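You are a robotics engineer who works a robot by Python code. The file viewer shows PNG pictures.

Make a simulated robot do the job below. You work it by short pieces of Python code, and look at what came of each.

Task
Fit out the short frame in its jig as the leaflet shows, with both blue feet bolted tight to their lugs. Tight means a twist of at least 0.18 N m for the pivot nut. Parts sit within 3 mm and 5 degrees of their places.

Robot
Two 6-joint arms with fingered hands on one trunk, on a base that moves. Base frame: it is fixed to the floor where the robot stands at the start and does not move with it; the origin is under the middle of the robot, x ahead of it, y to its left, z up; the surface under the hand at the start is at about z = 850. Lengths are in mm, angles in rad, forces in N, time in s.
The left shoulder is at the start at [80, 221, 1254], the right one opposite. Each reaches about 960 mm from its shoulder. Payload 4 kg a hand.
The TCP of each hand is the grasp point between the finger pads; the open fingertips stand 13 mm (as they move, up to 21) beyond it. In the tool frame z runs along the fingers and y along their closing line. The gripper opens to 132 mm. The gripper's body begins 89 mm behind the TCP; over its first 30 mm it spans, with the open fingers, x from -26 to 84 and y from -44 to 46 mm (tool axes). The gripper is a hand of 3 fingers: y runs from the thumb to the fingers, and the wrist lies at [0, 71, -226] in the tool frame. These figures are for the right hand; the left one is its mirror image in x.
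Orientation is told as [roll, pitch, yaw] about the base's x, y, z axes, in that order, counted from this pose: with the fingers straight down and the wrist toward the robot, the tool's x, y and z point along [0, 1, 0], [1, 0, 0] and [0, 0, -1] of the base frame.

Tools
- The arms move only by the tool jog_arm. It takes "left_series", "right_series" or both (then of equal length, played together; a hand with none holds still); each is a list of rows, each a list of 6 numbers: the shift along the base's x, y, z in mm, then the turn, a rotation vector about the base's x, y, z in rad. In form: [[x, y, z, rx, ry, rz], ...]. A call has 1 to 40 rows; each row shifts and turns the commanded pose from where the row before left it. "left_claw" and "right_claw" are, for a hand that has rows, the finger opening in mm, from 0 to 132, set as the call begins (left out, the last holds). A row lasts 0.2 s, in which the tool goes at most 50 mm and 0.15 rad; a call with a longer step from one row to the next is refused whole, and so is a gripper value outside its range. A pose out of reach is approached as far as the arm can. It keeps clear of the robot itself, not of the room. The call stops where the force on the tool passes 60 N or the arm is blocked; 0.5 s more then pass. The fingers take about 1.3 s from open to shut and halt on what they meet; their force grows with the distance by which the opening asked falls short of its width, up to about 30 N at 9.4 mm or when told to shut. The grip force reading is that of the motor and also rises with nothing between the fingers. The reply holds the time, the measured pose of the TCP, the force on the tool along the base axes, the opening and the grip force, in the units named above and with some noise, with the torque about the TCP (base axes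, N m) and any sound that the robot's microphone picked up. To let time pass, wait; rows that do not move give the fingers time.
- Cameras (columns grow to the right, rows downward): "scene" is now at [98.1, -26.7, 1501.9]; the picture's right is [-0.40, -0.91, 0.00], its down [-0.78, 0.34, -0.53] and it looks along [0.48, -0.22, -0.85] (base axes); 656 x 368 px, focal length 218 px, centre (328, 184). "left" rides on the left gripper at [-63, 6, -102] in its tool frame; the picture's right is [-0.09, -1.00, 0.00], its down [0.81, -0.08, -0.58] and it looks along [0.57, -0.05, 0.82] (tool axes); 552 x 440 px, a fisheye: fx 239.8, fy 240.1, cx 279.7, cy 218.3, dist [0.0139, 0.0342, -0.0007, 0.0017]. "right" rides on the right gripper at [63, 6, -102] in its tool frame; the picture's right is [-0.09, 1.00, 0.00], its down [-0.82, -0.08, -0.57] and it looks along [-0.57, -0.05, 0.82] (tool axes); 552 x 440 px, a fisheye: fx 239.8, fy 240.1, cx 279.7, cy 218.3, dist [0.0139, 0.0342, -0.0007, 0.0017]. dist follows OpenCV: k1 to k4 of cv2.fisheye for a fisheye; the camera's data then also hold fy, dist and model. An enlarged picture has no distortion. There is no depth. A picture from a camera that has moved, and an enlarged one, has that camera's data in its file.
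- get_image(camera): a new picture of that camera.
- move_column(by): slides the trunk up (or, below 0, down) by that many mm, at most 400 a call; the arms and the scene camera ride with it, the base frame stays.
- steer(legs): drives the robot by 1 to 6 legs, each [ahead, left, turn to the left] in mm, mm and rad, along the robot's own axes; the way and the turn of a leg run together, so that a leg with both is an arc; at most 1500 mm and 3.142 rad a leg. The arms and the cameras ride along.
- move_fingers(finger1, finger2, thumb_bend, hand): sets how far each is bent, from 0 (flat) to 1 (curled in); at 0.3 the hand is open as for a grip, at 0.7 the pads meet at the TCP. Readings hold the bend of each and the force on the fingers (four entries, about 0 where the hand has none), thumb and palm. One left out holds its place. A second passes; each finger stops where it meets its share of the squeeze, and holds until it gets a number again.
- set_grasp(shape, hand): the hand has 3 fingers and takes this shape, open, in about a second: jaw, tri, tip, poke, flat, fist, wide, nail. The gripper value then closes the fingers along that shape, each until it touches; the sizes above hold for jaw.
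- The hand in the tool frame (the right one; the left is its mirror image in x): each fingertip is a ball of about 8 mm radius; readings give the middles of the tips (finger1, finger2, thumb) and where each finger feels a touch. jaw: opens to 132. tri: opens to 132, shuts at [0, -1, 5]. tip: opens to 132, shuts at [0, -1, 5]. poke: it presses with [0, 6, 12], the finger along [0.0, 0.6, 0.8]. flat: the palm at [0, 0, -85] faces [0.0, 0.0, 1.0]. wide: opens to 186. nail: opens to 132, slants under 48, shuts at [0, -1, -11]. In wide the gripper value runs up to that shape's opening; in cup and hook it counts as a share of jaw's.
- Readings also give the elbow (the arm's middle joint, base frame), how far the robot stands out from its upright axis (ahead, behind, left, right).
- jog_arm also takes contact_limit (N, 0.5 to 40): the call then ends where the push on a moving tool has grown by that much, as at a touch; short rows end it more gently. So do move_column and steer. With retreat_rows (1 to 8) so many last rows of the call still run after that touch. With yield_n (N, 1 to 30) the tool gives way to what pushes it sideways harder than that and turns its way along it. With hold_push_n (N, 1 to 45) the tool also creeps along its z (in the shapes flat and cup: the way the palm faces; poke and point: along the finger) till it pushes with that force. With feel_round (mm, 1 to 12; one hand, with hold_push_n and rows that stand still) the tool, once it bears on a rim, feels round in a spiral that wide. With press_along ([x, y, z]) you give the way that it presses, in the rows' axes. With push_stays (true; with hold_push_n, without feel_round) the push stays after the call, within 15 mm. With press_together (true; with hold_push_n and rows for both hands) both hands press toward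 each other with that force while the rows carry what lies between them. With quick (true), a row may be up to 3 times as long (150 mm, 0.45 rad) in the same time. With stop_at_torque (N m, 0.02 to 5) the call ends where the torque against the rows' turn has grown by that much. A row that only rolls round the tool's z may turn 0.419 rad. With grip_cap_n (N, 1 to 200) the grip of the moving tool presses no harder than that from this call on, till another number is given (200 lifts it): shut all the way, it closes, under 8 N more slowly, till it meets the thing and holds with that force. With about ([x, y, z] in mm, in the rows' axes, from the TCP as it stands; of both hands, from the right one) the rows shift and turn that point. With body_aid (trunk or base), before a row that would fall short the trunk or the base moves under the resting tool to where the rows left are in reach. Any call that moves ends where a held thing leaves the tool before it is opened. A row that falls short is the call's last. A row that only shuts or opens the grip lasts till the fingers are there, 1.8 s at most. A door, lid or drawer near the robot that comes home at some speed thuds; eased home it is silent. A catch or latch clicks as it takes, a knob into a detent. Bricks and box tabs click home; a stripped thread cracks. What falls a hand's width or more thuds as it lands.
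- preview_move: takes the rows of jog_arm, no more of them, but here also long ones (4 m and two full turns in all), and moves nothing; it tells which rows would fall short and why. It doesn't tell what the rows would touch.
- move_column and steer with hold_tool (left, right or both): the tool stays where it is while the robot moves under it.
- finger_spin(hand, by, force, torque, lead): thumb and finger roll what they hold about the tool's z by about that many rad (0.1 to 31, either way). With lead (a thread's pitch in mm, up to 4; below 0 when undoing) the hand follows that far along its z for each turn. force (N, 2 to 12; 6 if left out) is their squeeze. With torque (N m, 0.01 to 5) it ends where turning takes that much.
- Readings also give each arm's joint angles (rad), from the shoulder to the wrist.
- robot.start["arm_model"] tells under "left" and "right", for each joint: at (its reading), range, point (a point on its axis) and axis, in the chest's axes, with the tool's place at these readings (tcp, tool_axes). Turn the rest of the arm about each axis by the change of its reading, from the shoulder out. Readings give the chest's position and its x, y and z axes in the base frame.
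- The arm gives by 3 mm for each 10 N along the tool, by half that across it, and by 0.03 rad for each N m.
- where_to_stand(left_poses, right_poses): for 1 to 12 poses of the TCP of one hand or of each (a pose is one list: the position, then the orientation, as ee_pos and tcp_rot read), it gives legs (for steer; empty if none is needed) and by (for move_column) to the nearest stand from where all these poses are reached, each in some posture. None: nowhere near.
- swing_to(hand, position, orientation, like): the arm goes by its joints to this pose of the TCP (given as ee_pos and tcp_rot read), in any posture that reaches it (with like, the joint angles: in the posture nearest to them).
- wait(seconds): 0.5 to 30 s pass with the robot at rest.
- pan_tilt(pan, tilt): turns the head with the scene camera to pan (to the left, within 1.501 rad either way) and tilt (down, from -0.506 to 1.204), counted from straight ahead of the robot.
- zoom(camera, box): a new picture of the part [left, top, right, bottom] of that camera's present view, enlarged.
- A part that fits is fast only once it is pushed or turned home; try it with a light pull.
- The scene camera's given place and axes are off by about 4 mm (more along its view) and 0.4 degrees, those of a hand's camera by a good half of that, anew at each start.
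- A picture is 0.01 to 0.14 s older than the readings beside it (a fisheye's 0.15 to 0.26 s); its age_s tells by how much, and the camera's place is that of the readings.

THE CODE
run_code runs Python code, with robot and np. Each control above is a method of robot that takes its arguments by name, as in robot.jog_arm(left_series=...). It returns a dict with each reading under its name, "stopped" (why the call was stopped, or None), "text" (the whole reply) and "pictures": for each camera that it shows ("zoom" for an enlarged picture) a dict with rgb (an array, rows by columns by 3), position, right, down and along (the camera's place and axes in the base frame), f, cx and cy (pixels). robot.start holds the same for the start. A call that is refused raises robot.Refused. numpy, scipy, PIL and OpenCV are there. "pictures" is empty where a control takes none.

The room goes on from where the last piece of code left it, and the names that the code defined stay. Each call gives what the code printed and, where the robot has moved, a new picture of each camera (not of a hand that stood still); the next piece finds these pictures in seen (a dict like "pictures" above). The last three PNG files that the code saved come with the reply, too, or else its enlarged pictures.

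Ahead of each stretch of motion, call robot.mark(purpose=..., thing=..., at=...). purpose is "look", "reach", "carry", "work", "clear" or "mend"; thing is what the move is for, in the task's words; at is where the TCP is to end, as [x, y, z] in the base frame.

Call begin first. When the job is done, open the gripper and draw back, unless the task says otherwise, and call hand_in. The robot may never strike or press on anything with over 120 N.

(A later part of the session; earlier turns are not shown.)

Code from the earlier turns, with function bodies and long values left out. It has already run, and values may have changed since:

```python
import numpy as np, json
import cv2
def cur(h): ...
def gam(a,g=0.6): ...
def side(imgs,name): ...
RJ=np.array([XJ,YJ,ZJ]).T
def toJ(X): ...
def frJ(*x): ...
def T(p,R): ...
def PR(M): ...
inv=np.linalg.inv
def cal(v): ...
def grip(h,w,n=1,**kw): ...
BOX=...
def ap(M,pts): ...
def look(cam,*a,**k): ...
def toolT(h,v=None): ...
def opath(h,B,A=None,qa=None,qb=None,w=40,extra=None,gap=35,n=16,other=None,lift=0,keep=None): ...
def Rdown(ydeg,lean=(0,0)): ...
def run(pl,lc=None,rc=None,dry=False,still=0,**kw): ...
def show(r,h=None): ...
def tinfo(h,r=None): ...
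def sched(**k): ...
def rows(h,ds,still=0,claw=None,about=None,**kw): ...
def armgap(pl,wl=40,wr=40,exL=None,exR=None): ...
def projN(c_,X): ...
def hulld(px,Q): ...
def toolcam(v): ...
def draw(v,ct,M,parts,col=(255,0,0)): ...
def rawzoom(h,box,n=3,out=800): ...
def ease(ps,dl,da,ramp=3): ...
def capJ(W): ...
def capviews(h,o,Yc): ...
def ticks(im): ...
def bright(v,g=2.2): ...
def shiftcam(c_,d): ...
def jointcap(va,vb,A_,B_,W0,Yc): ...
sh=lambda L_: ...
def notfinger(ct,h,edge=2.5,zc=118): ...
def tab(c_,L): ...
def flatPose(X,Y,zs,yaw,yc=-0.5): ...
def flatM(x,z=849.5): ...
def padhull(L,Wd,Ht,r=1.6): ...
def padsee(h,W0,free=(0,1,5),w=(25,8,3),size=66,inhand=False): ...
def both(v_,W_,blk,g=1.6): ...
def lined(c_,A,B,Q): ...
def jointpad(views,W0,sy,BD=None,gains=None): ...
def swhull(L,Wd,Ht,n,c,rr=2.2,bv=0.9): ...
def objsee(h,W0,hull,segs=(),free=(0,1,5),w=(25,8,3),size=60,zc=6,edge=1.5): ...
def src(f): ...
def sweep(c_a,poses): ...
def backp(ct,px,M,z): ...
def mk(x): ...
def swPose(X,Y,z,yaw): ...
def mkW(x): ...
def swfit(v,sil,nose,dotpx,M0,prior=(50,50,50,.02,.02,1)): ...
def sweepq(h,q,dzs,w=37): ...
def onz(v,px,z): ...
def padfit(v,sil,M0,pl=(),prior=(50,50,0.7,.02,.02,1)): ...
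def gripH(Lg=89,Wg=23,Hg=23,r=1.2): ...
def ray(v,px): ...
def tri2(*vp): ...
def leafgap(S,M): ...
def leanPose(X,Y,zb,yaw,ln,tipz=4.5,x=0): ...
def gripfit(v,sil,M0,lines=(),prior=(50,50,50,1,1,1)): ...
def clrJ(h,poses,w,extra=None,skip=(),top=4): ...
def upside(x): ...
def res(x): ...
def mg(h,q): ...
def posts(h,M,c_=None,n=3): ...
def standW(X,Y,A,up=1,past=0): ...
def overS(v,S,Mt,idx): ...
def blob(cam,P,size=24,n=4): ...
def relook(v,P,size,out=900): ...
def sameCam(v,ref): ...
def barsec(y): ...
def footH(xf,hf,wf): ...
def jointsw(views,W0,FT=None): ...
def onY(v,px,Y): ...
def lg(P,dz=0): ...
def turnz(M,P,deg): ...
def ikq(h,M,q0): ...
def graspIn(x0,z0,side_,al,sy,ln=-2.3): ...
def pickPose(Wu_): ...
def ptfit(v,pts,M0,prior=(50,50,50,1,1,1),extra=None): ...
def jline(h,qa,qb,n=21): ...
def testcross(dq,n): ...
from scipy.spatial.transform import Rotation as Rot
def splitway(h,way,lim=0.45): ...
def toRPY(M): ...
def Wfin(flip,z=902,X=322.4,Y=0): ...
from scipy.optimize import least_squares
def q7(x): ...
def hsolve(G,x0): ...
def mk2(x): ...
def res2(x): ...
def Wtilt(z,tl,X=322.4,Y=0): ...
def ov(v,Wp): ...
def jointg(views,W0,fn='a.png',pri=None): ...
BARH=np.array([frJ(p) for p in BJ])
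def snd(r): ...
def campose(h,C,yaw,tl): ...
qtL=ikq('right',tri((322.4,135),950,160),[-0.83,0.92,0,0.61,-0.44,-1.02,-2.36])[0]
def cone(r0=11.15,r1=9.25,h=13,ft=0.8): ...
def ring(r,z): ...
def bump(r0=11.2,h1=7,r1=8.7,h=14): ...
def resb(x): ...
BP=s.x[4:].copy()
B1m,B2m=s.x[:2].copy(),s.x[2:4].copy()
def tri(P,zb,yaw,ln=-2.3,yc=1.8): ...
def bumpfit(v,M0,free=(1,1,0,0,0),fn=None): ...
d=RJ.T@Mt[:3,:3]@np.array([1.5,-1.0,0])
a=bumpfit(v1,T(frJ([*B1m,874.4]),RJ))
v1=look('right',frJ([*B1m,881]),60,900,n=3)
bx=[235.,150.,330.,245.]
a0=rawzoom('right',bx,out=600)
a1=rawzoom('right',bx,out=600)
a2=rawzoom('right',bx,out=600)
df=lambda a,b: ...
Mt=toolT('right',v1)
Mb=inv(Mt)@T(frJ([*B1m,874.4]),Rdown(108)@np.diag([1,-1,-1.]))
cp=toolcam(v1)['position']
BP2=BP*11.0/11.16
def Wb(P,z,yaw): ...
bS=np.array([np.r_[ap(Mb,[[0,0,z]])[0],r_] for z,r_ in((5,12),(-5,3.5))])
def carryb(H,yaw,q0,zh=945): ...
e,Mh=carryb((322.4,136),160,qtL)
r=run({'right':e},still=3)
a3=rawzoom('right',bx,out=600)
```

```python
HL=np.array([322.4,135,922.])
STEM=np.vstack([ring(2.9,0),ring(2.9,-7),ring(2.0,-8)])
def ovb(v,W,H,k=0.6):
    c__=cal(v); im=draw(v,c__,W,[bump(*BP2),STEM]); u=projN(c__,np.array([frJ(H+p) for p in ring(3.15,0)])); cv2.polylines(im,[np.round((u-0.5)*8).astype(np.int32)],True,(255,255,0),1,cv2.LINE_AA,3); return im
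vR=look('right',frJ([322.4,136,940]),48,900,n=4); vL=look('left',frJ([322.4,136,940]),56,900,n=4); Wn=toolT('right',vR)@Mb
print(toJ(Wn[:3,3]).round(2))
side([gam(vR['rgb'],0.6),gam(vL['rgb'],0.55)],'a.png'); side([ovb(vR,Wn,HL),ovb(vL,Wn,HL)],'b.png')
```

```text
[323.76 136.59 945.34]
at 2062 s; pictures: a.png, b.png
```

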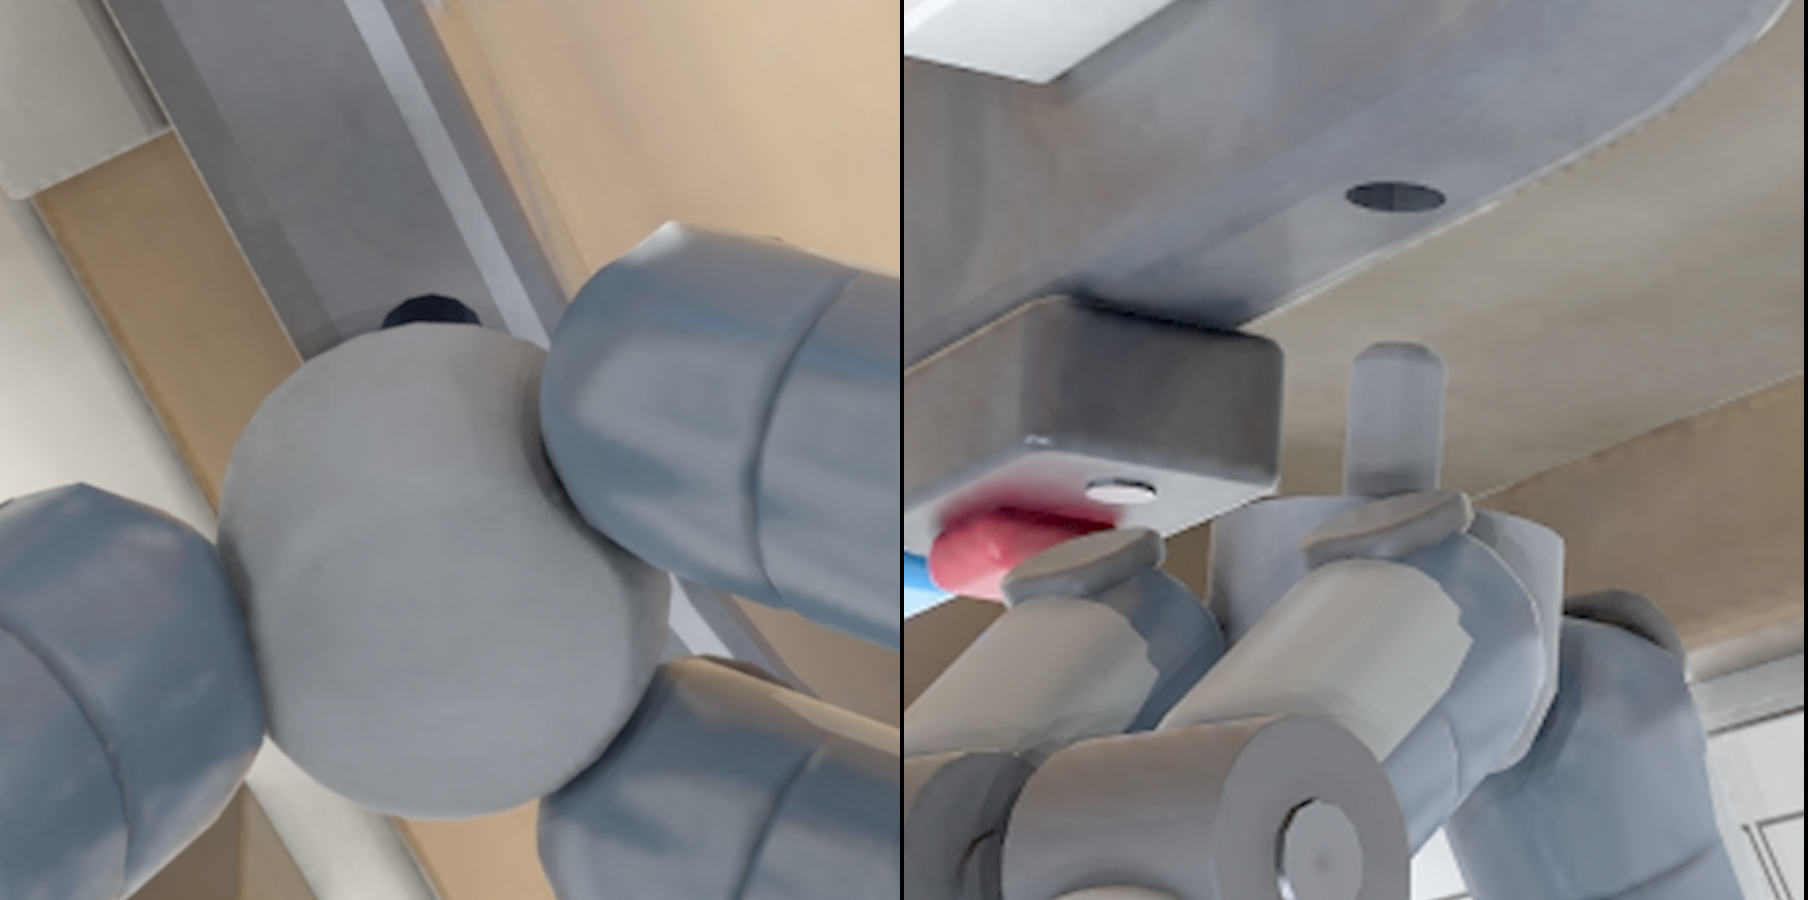

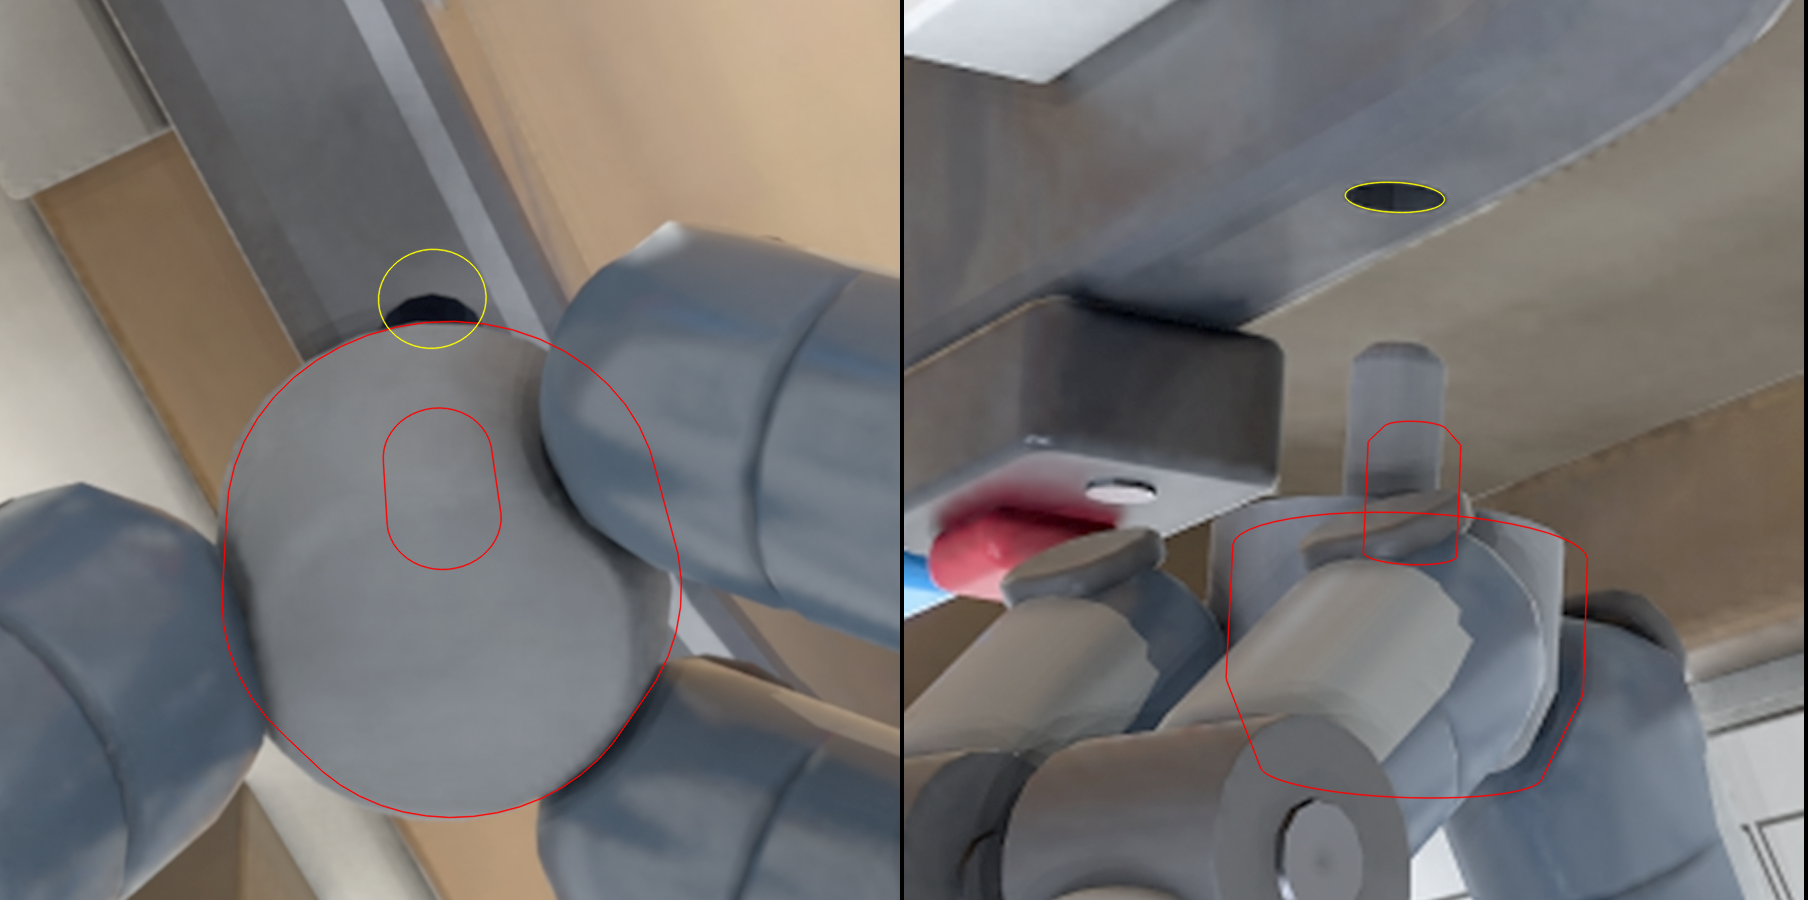

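```python
STEM=np.vstack([ring(2.95,0),ring(2.95,-10.8),ring(1.8,-12)])
def jointb(views,W0,H,fn='a.png'):
    n=len(views); BB=bump(*BP2)
    def part(x): return T(W0[:3,3]+RJ@x[:3],Rot.from_rotvec(RJ@np.r_[x[3:5],0]).as_matrix()@W0[:3,:3])
    def camk(v,x,k): return shiftcam(cal(v),x[5+3*k:8+3*k])
    def res(x):
        M=part(x); o=[x[:3]/4,x[3:5]/0.03]
        for k,(v,D) in enumerate(views):
            c2=camk(v,x,k); o.append(x[5+3*k:8+3*k]/1.5); w=D.get('w',0.5)
            if 'sil' in D: o.append(w*hulld(projN(c2,ap(M,BB)),np.array(D['sil'],float)))
            if 'stem' in D: o.append(w*hulld(projN(c2,ap(M,STEM)),np.array(D['stem'],float)))
            if 'hole' in D: o.append(w*hulld(projN(c2,np.array([frJ(H+p) for p in ring(3.15,0)])),np.array(D['hole'],float)))
            if 'bar' in D: o.append(0.5*w*hulld(projN(c2,BARH),np.array(D['bar'],float)))
        return np.concatenate(o)
    s=least_squares(res,np.zeros(5+3*n),loss='soft_l1',f_scale=1.5,x_scale=[1,1,1,.03,.03]+[1]*3*n); M=part(s.x); cov=np.linalg.inv(s.jac.T@s.jac)
    tip=toJ(ap(M,[[0,0,-12.]])[0])-H; ax=RJ.T@M[:3,2]
    print('  tip-hole',tip.round(2),'base-hole',(toJ(M[:3,3])-H).round(2),'lean',np.degrees(ax[:2]).round(1),'rms',np.sqrt(np.mean(s.fun**2)).round(2),'sd',np.sqrt(np.diag(cov))[:3].round(2),'cams',s.x[5:].reshape(n,3).round(1).tolist())
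    ims=[]
    for k,(v,D) in enumerate(views):
        c2=camk(v,s.x,k); im=draw(v,c2,M,[BB,STEM]); u=projN(c2,np.array([frJ(H+p) for p in ring(3.15,0)])); cv2.polylines(im,[np.round((u-0.5)*8).astype(np.int32)],True,(255,255,0),1,cv2.LINE_AA,3)
        for q in sum([D.get(a,[]) for a in('sil','stem','hole','bar')],[]): cv2.circle(im,(int(q[0]),int(q[1])),2,(0,255,0),-1)
        ims.append(im)
    side(ims,fn); return M,tip
DR=dict(sil=[(430,321),(370,330),(304,363),(250,425),(222,500),(219,545),(500,331),(545,347),(669,590),(660,650),(300,762),(360,800),(440,818),(510,808)],hole=[(432,295),(402,304),(384,325),(462,302),(480,323)],bar=[(110,10),(200,182),(295,345),(405,10),(480,150),(555,290)])
DL=dict(sil=[(306,530),(304,600),(660,545),(657,640),(350,501),(420,495),(620,518)],stem=[(446,375),(443,440),(440,485),(542,375),(539,440),(536,485),(494,342),(470,344),(518,345)],hole=[(441,196),(543,198),(492,181),(492,212),(462,184),(522,210)])
Wm,tip=jointb([(vR,DR),(vL,DL)],Wn,HL)
```

```text
tip-hole [ 0.71 -0.04  9.83] base-hole [ 0.71 -0.37 21.83] lean [ 0.  -1.6] rms 2.63 sd [0.08 0.1  0.1 ] cams [[-1.1, -2.0, -1.4], [0.2, -0.5, -0.1]]
at 2062 s; pictures: a.png
```

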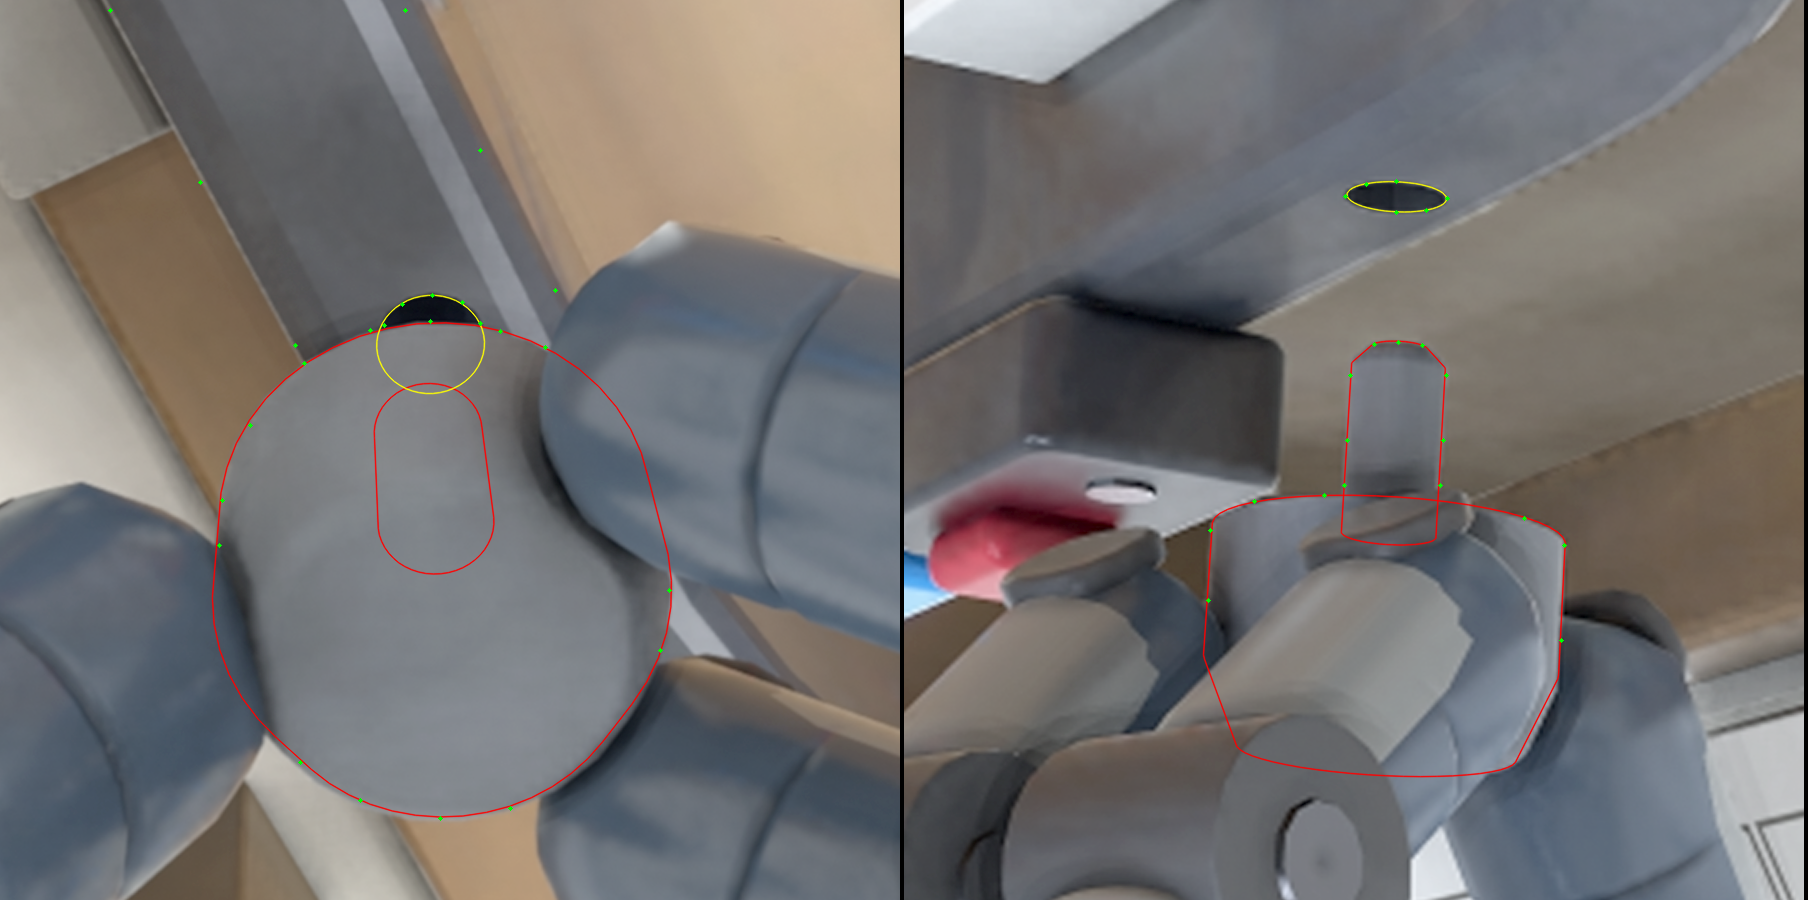

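```python
robot.mark(purpose='carry',thing='grey bumper into the left hole of the top bar',at=np.round(cur('right')[0]+RJ@[-0.6,0,-21.8]).tolist())
p0=toolT('right',vR)
r=rows('right',[(-0.4,0,-2.2),(-0.2,0,-3),(0,0,-2.2),(0,0,-1)],still=2)
vR=look('right',frJ([322.4,136,932]),48,900,n=3); vL=look('left',frJ([322.4,136,932]),56,900,n=4); p1=toolT('right',vR); Wn=p1@inv(p0)@Wm
print('tip-hole by kinematics',(toJ(ap(Wn,[[0,0,-12.]])[0])-HL).round(2))
side([ovb(vR,T(RJ@[1.1,2.0,1.4],np.eye(3))@Wn,HL+[1.1,2.0,1.4]),ovb(vL,Wn,HL)],'a.png')
```

```text
t=2063.2 stop=None
 right J[324.2, 134.5, 951.8] F(J)[-0.6, 0.1, 0.3] T(J)[-0.01, 0.04, -0.01] w 13.7 gf 5.8 q [-0.83, 0.92, 0.67, -0.44, -1.07, -2.39]
  >> stops so far: 1
tip-hole by kinematics [-0.6  -1.9   1.06]
at 2063 s; pictures: scene, right, a.png
```

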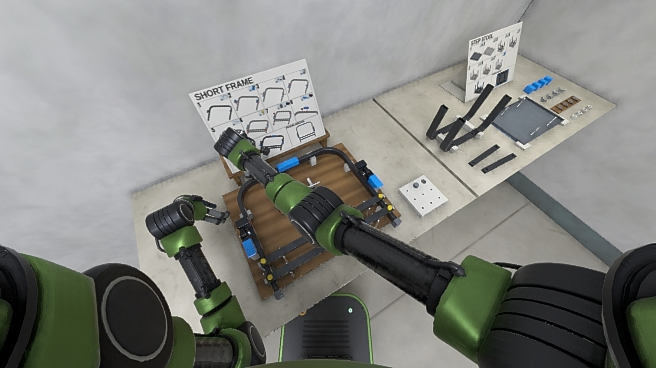

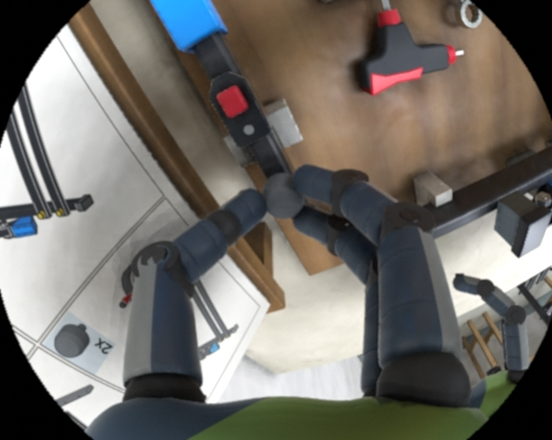

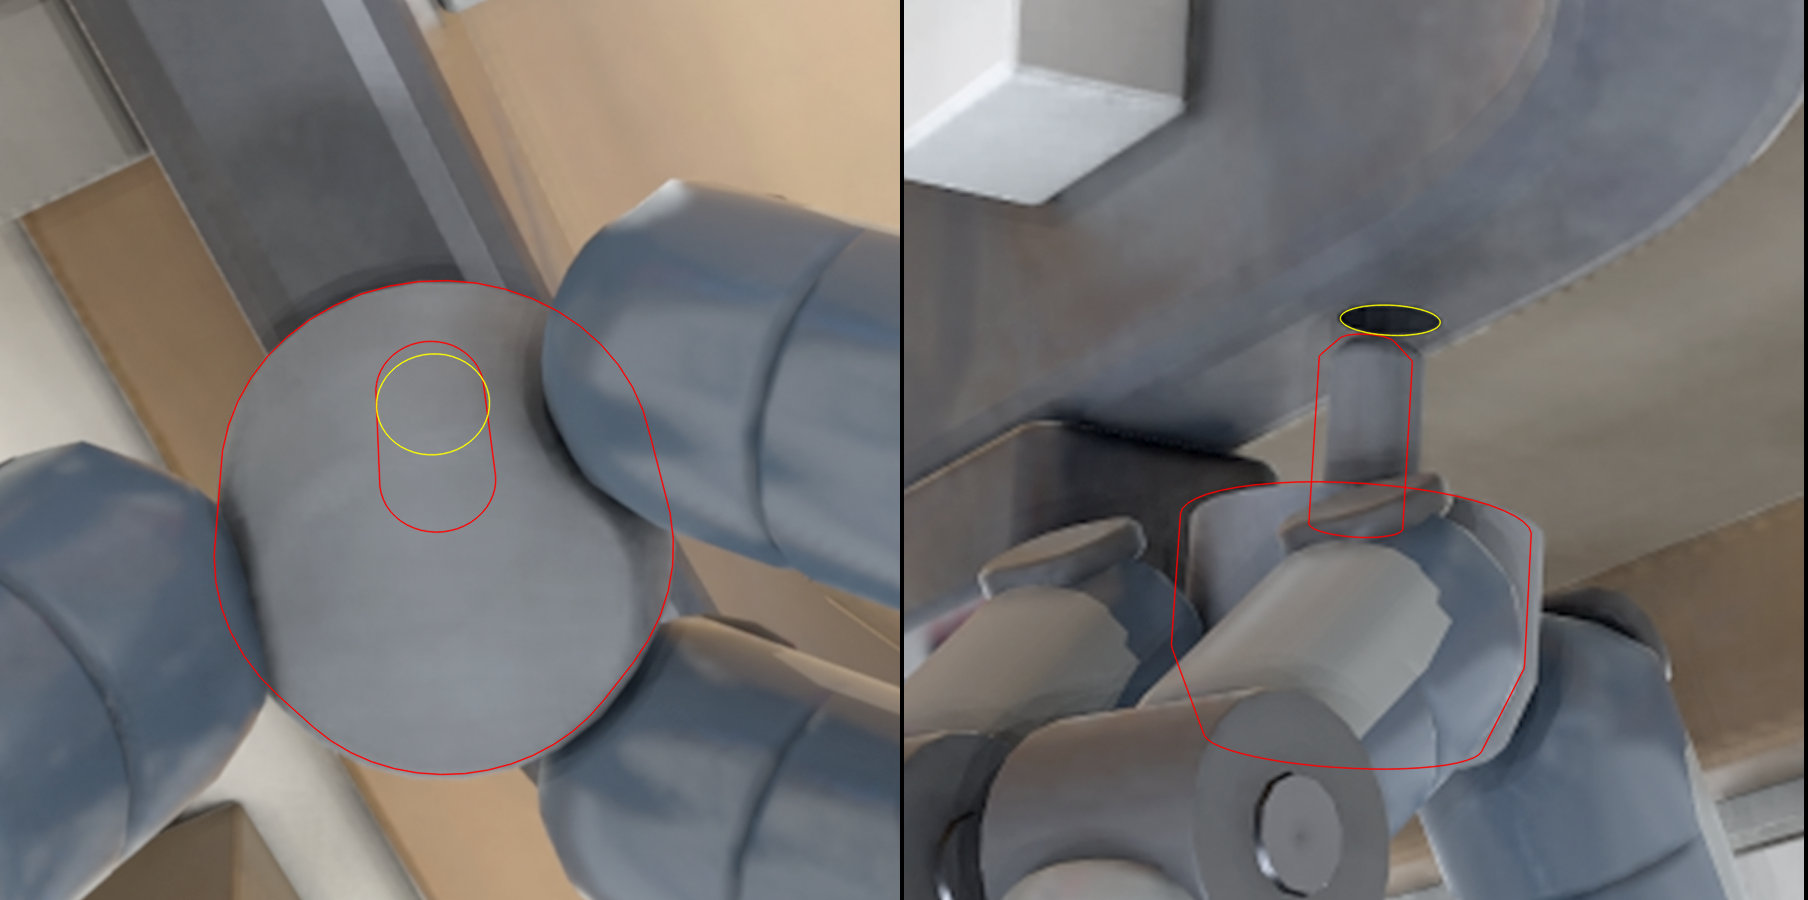

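```python
robot.mark(purpose='work',thing='grey bumper (push into its hole)',at=np.round(cur('right')[0]+RJ@[0.3,1.1,-13]).tolist())
r=rows('right',[(0.3,1.1,0),(0,0,-0.3)]+[(0,0,-1.1)]*13,contact_limit=3.5); print(snd(r),r['right_touch'],r['right_finger forces'])
vR=look('right',frJ([322.4,136,928]),48,900,n=3); vL=look('left',frJ([322.4,136,928]),56,900,n=4); p1=toolT('right',vR); Wn=p1@inv(p0)@Wm
print('base-hole by kinematics',(toJ(Wn[:3,3])-HL).round(2))
side([ovb(vR,T(RJ@[1.1,2.0,1.4],np.eye(3))@Wn,HL+[1.1,2.0,1.4]),ovb(vL,Wn,HL)],'a.png')
```

```text
t=2065.4 stop=stopped in row 8 (right hand): the force on the tool changed by as much as was asked; the commanded pose now lies on the row's line, as far along as the tool got
 right J[324.5, 135.7, 948.8] F(J)[-1.0, -0.6, 1.2] T(J)[-0.03, 0.03, 0.0] w 14.2 gf 6.4 q [-0.83, 0.93, 0.64, -0.44, -1.06, -2.38]
  >> stops so far: 1 | stopped in row 8 (right hand): the force on the tool changed by as much as was asked; the commanded pose now lies on the row's line, as far along as the tool got
[] [[7.8, 9.8, 6.8], [-8.1, 8.9, 5.5], [0.7, -9.2, 6.3]] [3.1, 3.2, 0.0, 0.1, 5.1, 0.1]
base-hole by kinematics [-0.47 -0.82 10.09]
at 2065 s; pictures: scene, a.png
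```

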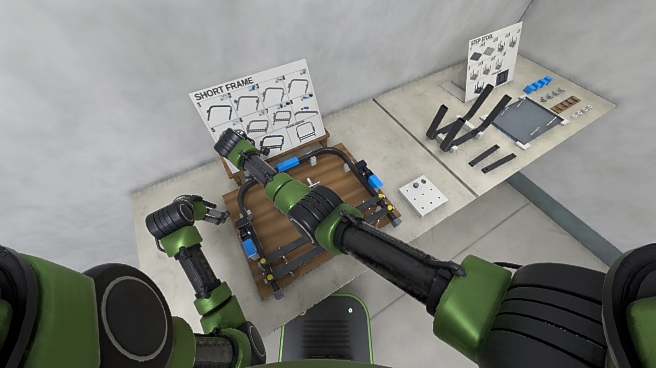

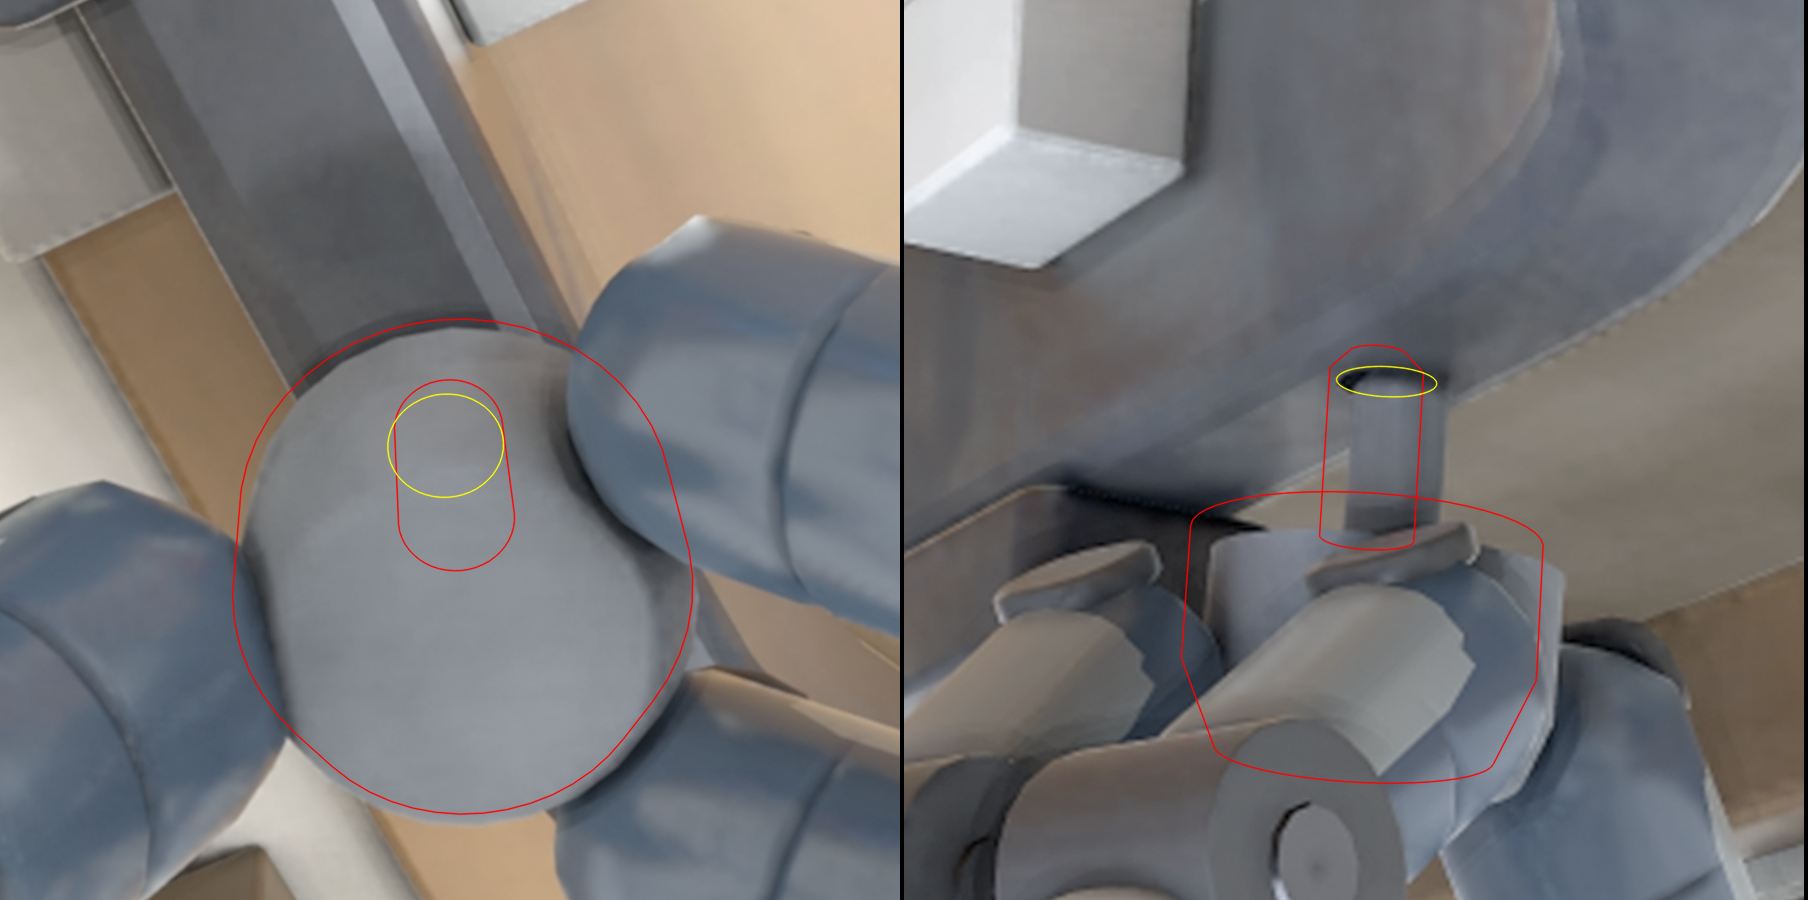

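```python
DR=dict(sil=[(455,327),(380,340),(310,385),(262,460),(243,530),(530,335),(697,600),(690,660),(320,775),(390,812),(460,825),(540,812)],bar=[(85,15),(178,190),(290,393)]*3)
DL=dict(sil=[(305,560),(302,610),(660,580),(657,660),(340,535),(420,529)],stem=[(447,410),(444,470),(441,520),(543,410),(540,470),(537,515)],hole=[(433,379),(482,366),(450,370),(515,371)])
Wm2,tip=jointb([(vR,DR),(vL,DL)],Wn,HL)
```

```text
tip-hole [-0.02  1.92 -0.02] base-hole [ 0.28  0.77 11.92] lean [ 1.4 -5.5] rms 0.72 sd [0.12 0.38 0.27] cams [[0.1, -0.3, -1.5], [0.2, -0.4, -0.1]]
at 2065 s; pictures: a.png
```

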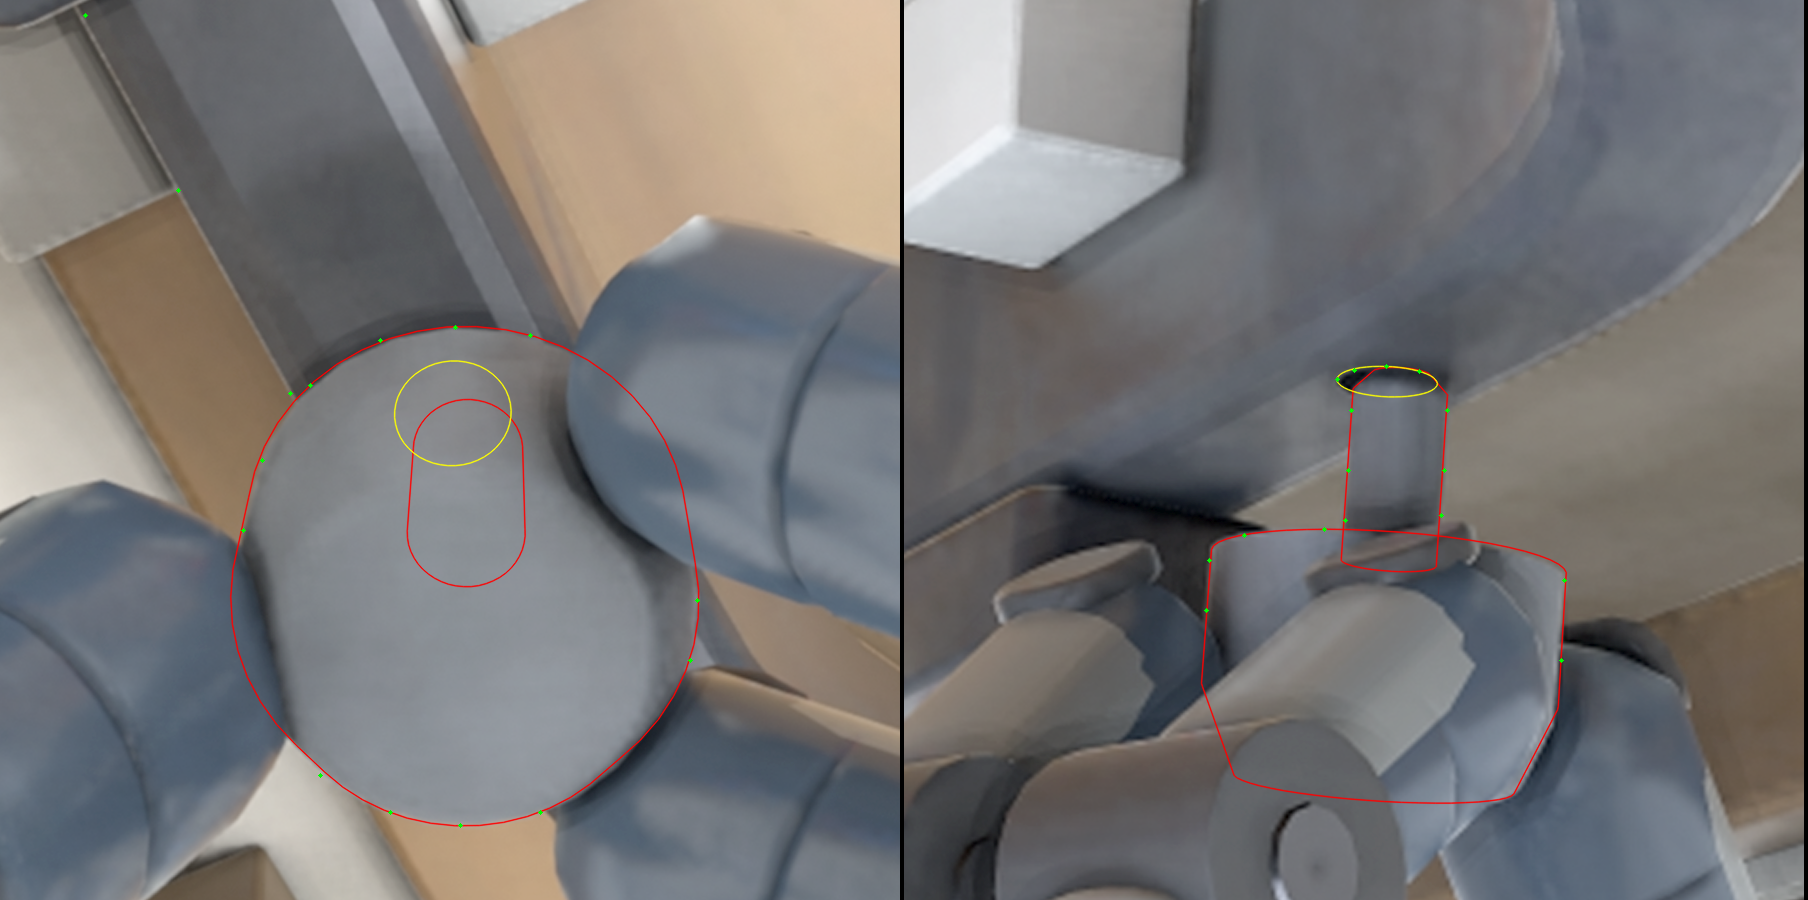

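```python
r=rows('right',[(-0.45,-0.85,0.5)],still=2)
vL=look('left',frJ([322.4,135,926]),26,700,n=4); a=gam(vL['rgb'],0.45)
r=rows('right',[(0,0,-1.0)]*14,contact_limit=3.5); print(snd(r),r['right_touch'],r['right_finger forces'])
vL=look('left',frJ([322.4,135,926]),26,700,n=4); side([a,gam(vL['rgb'],0.45)],'a.png')
```

```text
t=2066.0 stop=None
 right J[322.6, 136.3, 950.1] F(J)[0.3, 0.7, 1.0] T(J)[0.01, 0.01, 0.01] w 13.5 gf 6.0 q [-0.83, 0.92, 0.66, -0.44, -1.07, -2.38]
  >> stops so far: 1
t=2069.5 stop=stopped in row 14 (right hand): the force on the tool changed by as much as was asked; the commanded pose now lies on the row's line, as far along as the tool got
 right J[323.6, 136.5, 937.6] F(J)[1.9, 1.7, 0.4] T(J)[0.02, 0.01, -0.01] w 13.7 gf 6.3 q [-0.83, 0.93, 0.61, -0.44, -1.03, -2.36]
  >> heard: snap | stops so far: 1 | stopped in row 14 (right hand): the force on the tool changed by as much as was asked; the commanded pose now lies on the row's line, as far along as the tool got
['heard: snap'] [[7.0, 9.7, 6.9], [-7.1, 8.9, 7.0], [0.5, -8.7, 7.3]] [3.0, 2.2, 0.0, 0.0, 5.0, 0.0]
at 2069 s; pictures: scene, right, a.png
```

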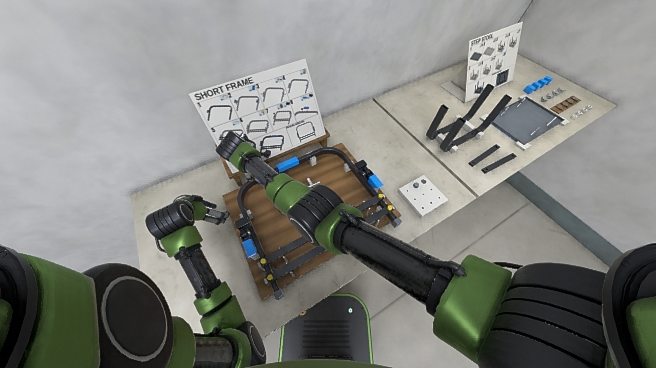

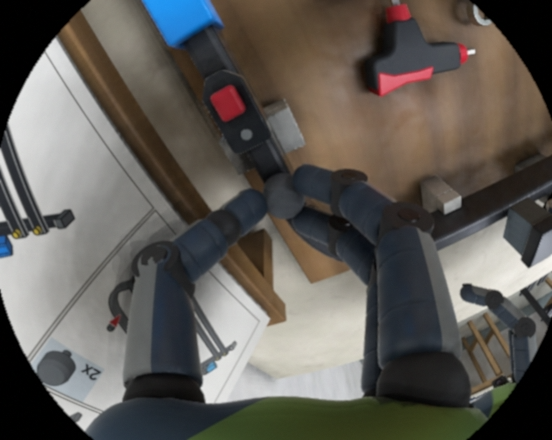

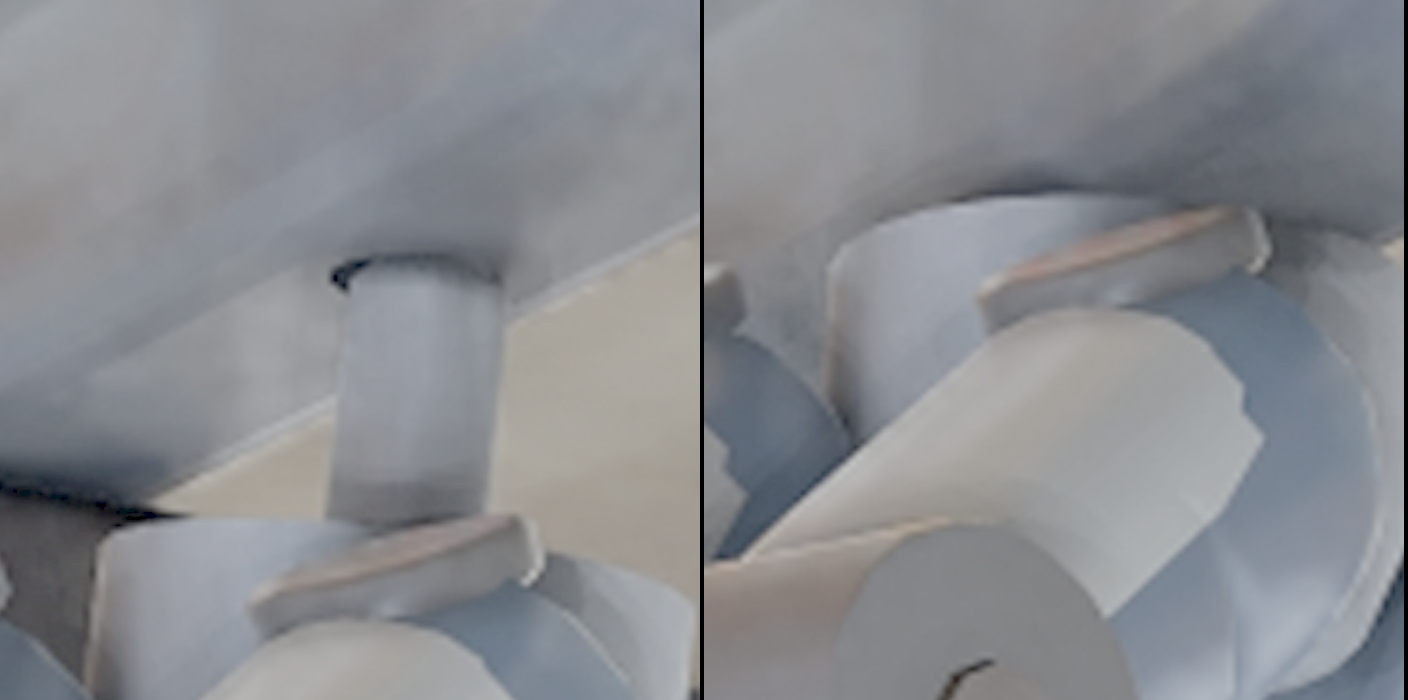

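```python
vL=look('left',frJ([322.4,135,928]),44,700,n=4); a=gam(vL['rgb'],0.5)
robot.mark(purpose='work',thing='grey bumper (light pull to check)',at=np.round(cur('right')[0]+[0,0,2]).tolist())
r=rows('right',[(0.2,0.2,0.7)]*2+[(0,0,0.7)],still=3); print(snd(r),r['right_touch'],r['right_finger forces'])
vL=look('left',frJ([322.4,135,928]),44,700,n=4); side([a,gam(vL['rgb'],0.5)],'a.png')
```

```text
t=2070.8 stop=None
 right J[324.0, 134.0, 939.7] F(J)[2.0, 0.8, -1.5] T(J)[0.04, 0.03, -0.02] w 13.0 gf 6.0 q [-0.83, 0.92, 0.62, -0.44, -1.04, -2.37]
  >> stops so far: 1
[] [[6.4, 9.2, 7.6], [-7.0, 8.6, 6.5], [-0.8, -7.1, 7.1]] [1.6, 2.0, 0.0, 0.0, 3.5, 0.0]
at 2071 s; pictures: scene, a.png
```

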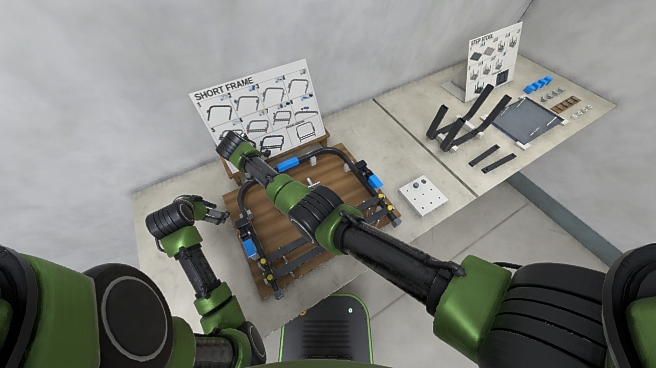

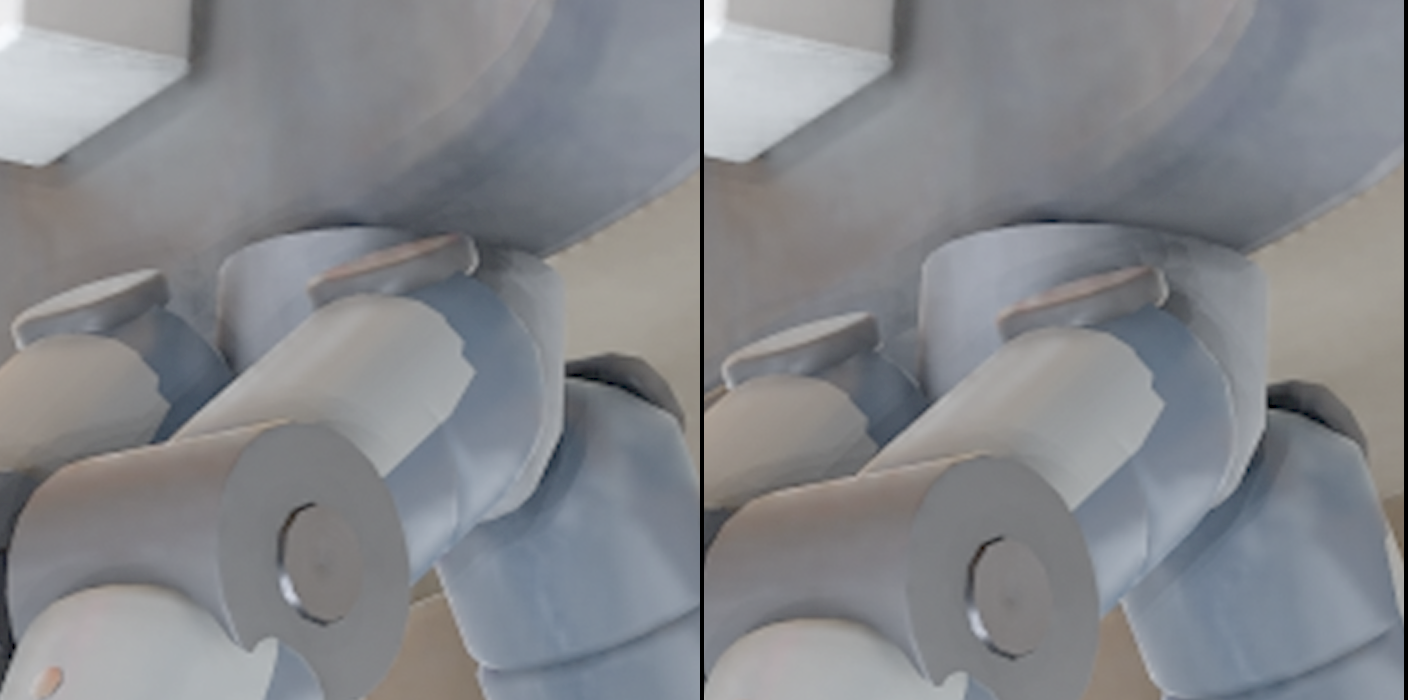

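```python
BOX['bumpL']=([311,124,922],[333.5,146,936]); BOX['bumpers']=([-24,-430.5,874],[-1.5,-408,889])
Mh=tri(B2m,884+28,104); qh,m=ikq('right',Mh,[0.22,0.26,0,1.59,-0.39,-1.31,-2.5]); print(m)
MR=toolT('right'); Mu=T(RJ@[-1.0,0,22],np.eye(3))@MR
wr=[cur('right')]+opath('right',PR(Mh),A=PR(Mu),qb=qh,w=28,gap=38,lift=40); clrJ('right',wr[1:],28)
er=ease(wr,38,0.11,4); print(len(er),[toJ(p).round().tolist() for p,_ in er[::3]])
if run({'right':er},dry=True):
    robot.mark(purpose='clear',thing='grey bumper',at=Mu[:3,3].round().tolist())
    r=grip('right',28,1)
    if max(r['right_finger forces'])<1.5:
        robot.mark(purpose='reach',thing='second grey bumper',at=tri(B2m,884,104)[:3,3].round().tolist())
        r=run({'right':er},still=2)
        v2=look('right',frJ([*B2m,881]),46,900,n=3); vL=look('left',frJ([322.4,135,928]),44,900,n=4)
        side([bumpfit(v2,T(frJ([*B2m,874.4]),RJ)),ovb(vL,Wb(HL,922,0),HL)],'a.png')
```

```text
0.4
 clear right [('bumpL', (15.2, 0, 28)), ('bumpers', (16.8, 60, 0)), ('switch', (19.7, 1, 28)), ('topbar', (27.1, 0, 14))] leaflet (15.7, 28)
24 [[324.0, 134.0, 940.0], [316.0, 115.0, 970.0], [281.0, 20.0, 998.0], [240.0, -83.0, 1014.0], [191.0, -183.0, 1019.0], [130.0, -277.0, 1009.0], [62.0, -355.0, 969.0], [3.0, -409.0, 927.0]]
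 right: 23 rows, ik err 0.0000, margins [1.05 0.74 0.55 2.42 0.31 0.38], end q [ 0.23  0.28  0.    1.64 -0.34 -1.36 -2.6 ], elbow zmin 1063
every row is in reach
t=2072.1 stop=None
 right J[323.8, 134.0, 940.0] F(J)[0.3, 0.0, 0.3] T(J)[-0.01, 0.01, 0.01] w 27.7 gf 0.0 q [-0.83, 0.92, 0.62, -0.44, -1.04, -2.37]
  >> stops so far: 1
  tips [[12.2, 21.7, 4.9], [-12.1, 22.3, 5.4], [-0.2, -23.1, 3.6]] forces [0.1, 0.0, 0.1, 0.0, 0.1, 0.0]
 right: 23 rows, ik err 0.0000, margins [1.05 0.74 0.54 2.42 0.31 0.38], end q [ 0.23  0.28  0.    1.64 -0.34 -1.36 -2.6 ], elbow zmin 1063
t=2077.9 stop=None
 right J[-11.6, -419.3, 917.1] F(J)[0.1, -0.3, 0.7] T(J)[-0.01, 0.01, -0.04] w 27.7 gf 0.2 q [0.22, 0.27, 1.66, -0.34, -1.36, -2.6]
  >> stops so far: 1
  right J [ -11.6 -419.3  917.1]  miss(J) [0.6 1.7 0.4] rot miss [-4.  2.  8.]
at 2078 s; pictures: scene, right, a.png
```

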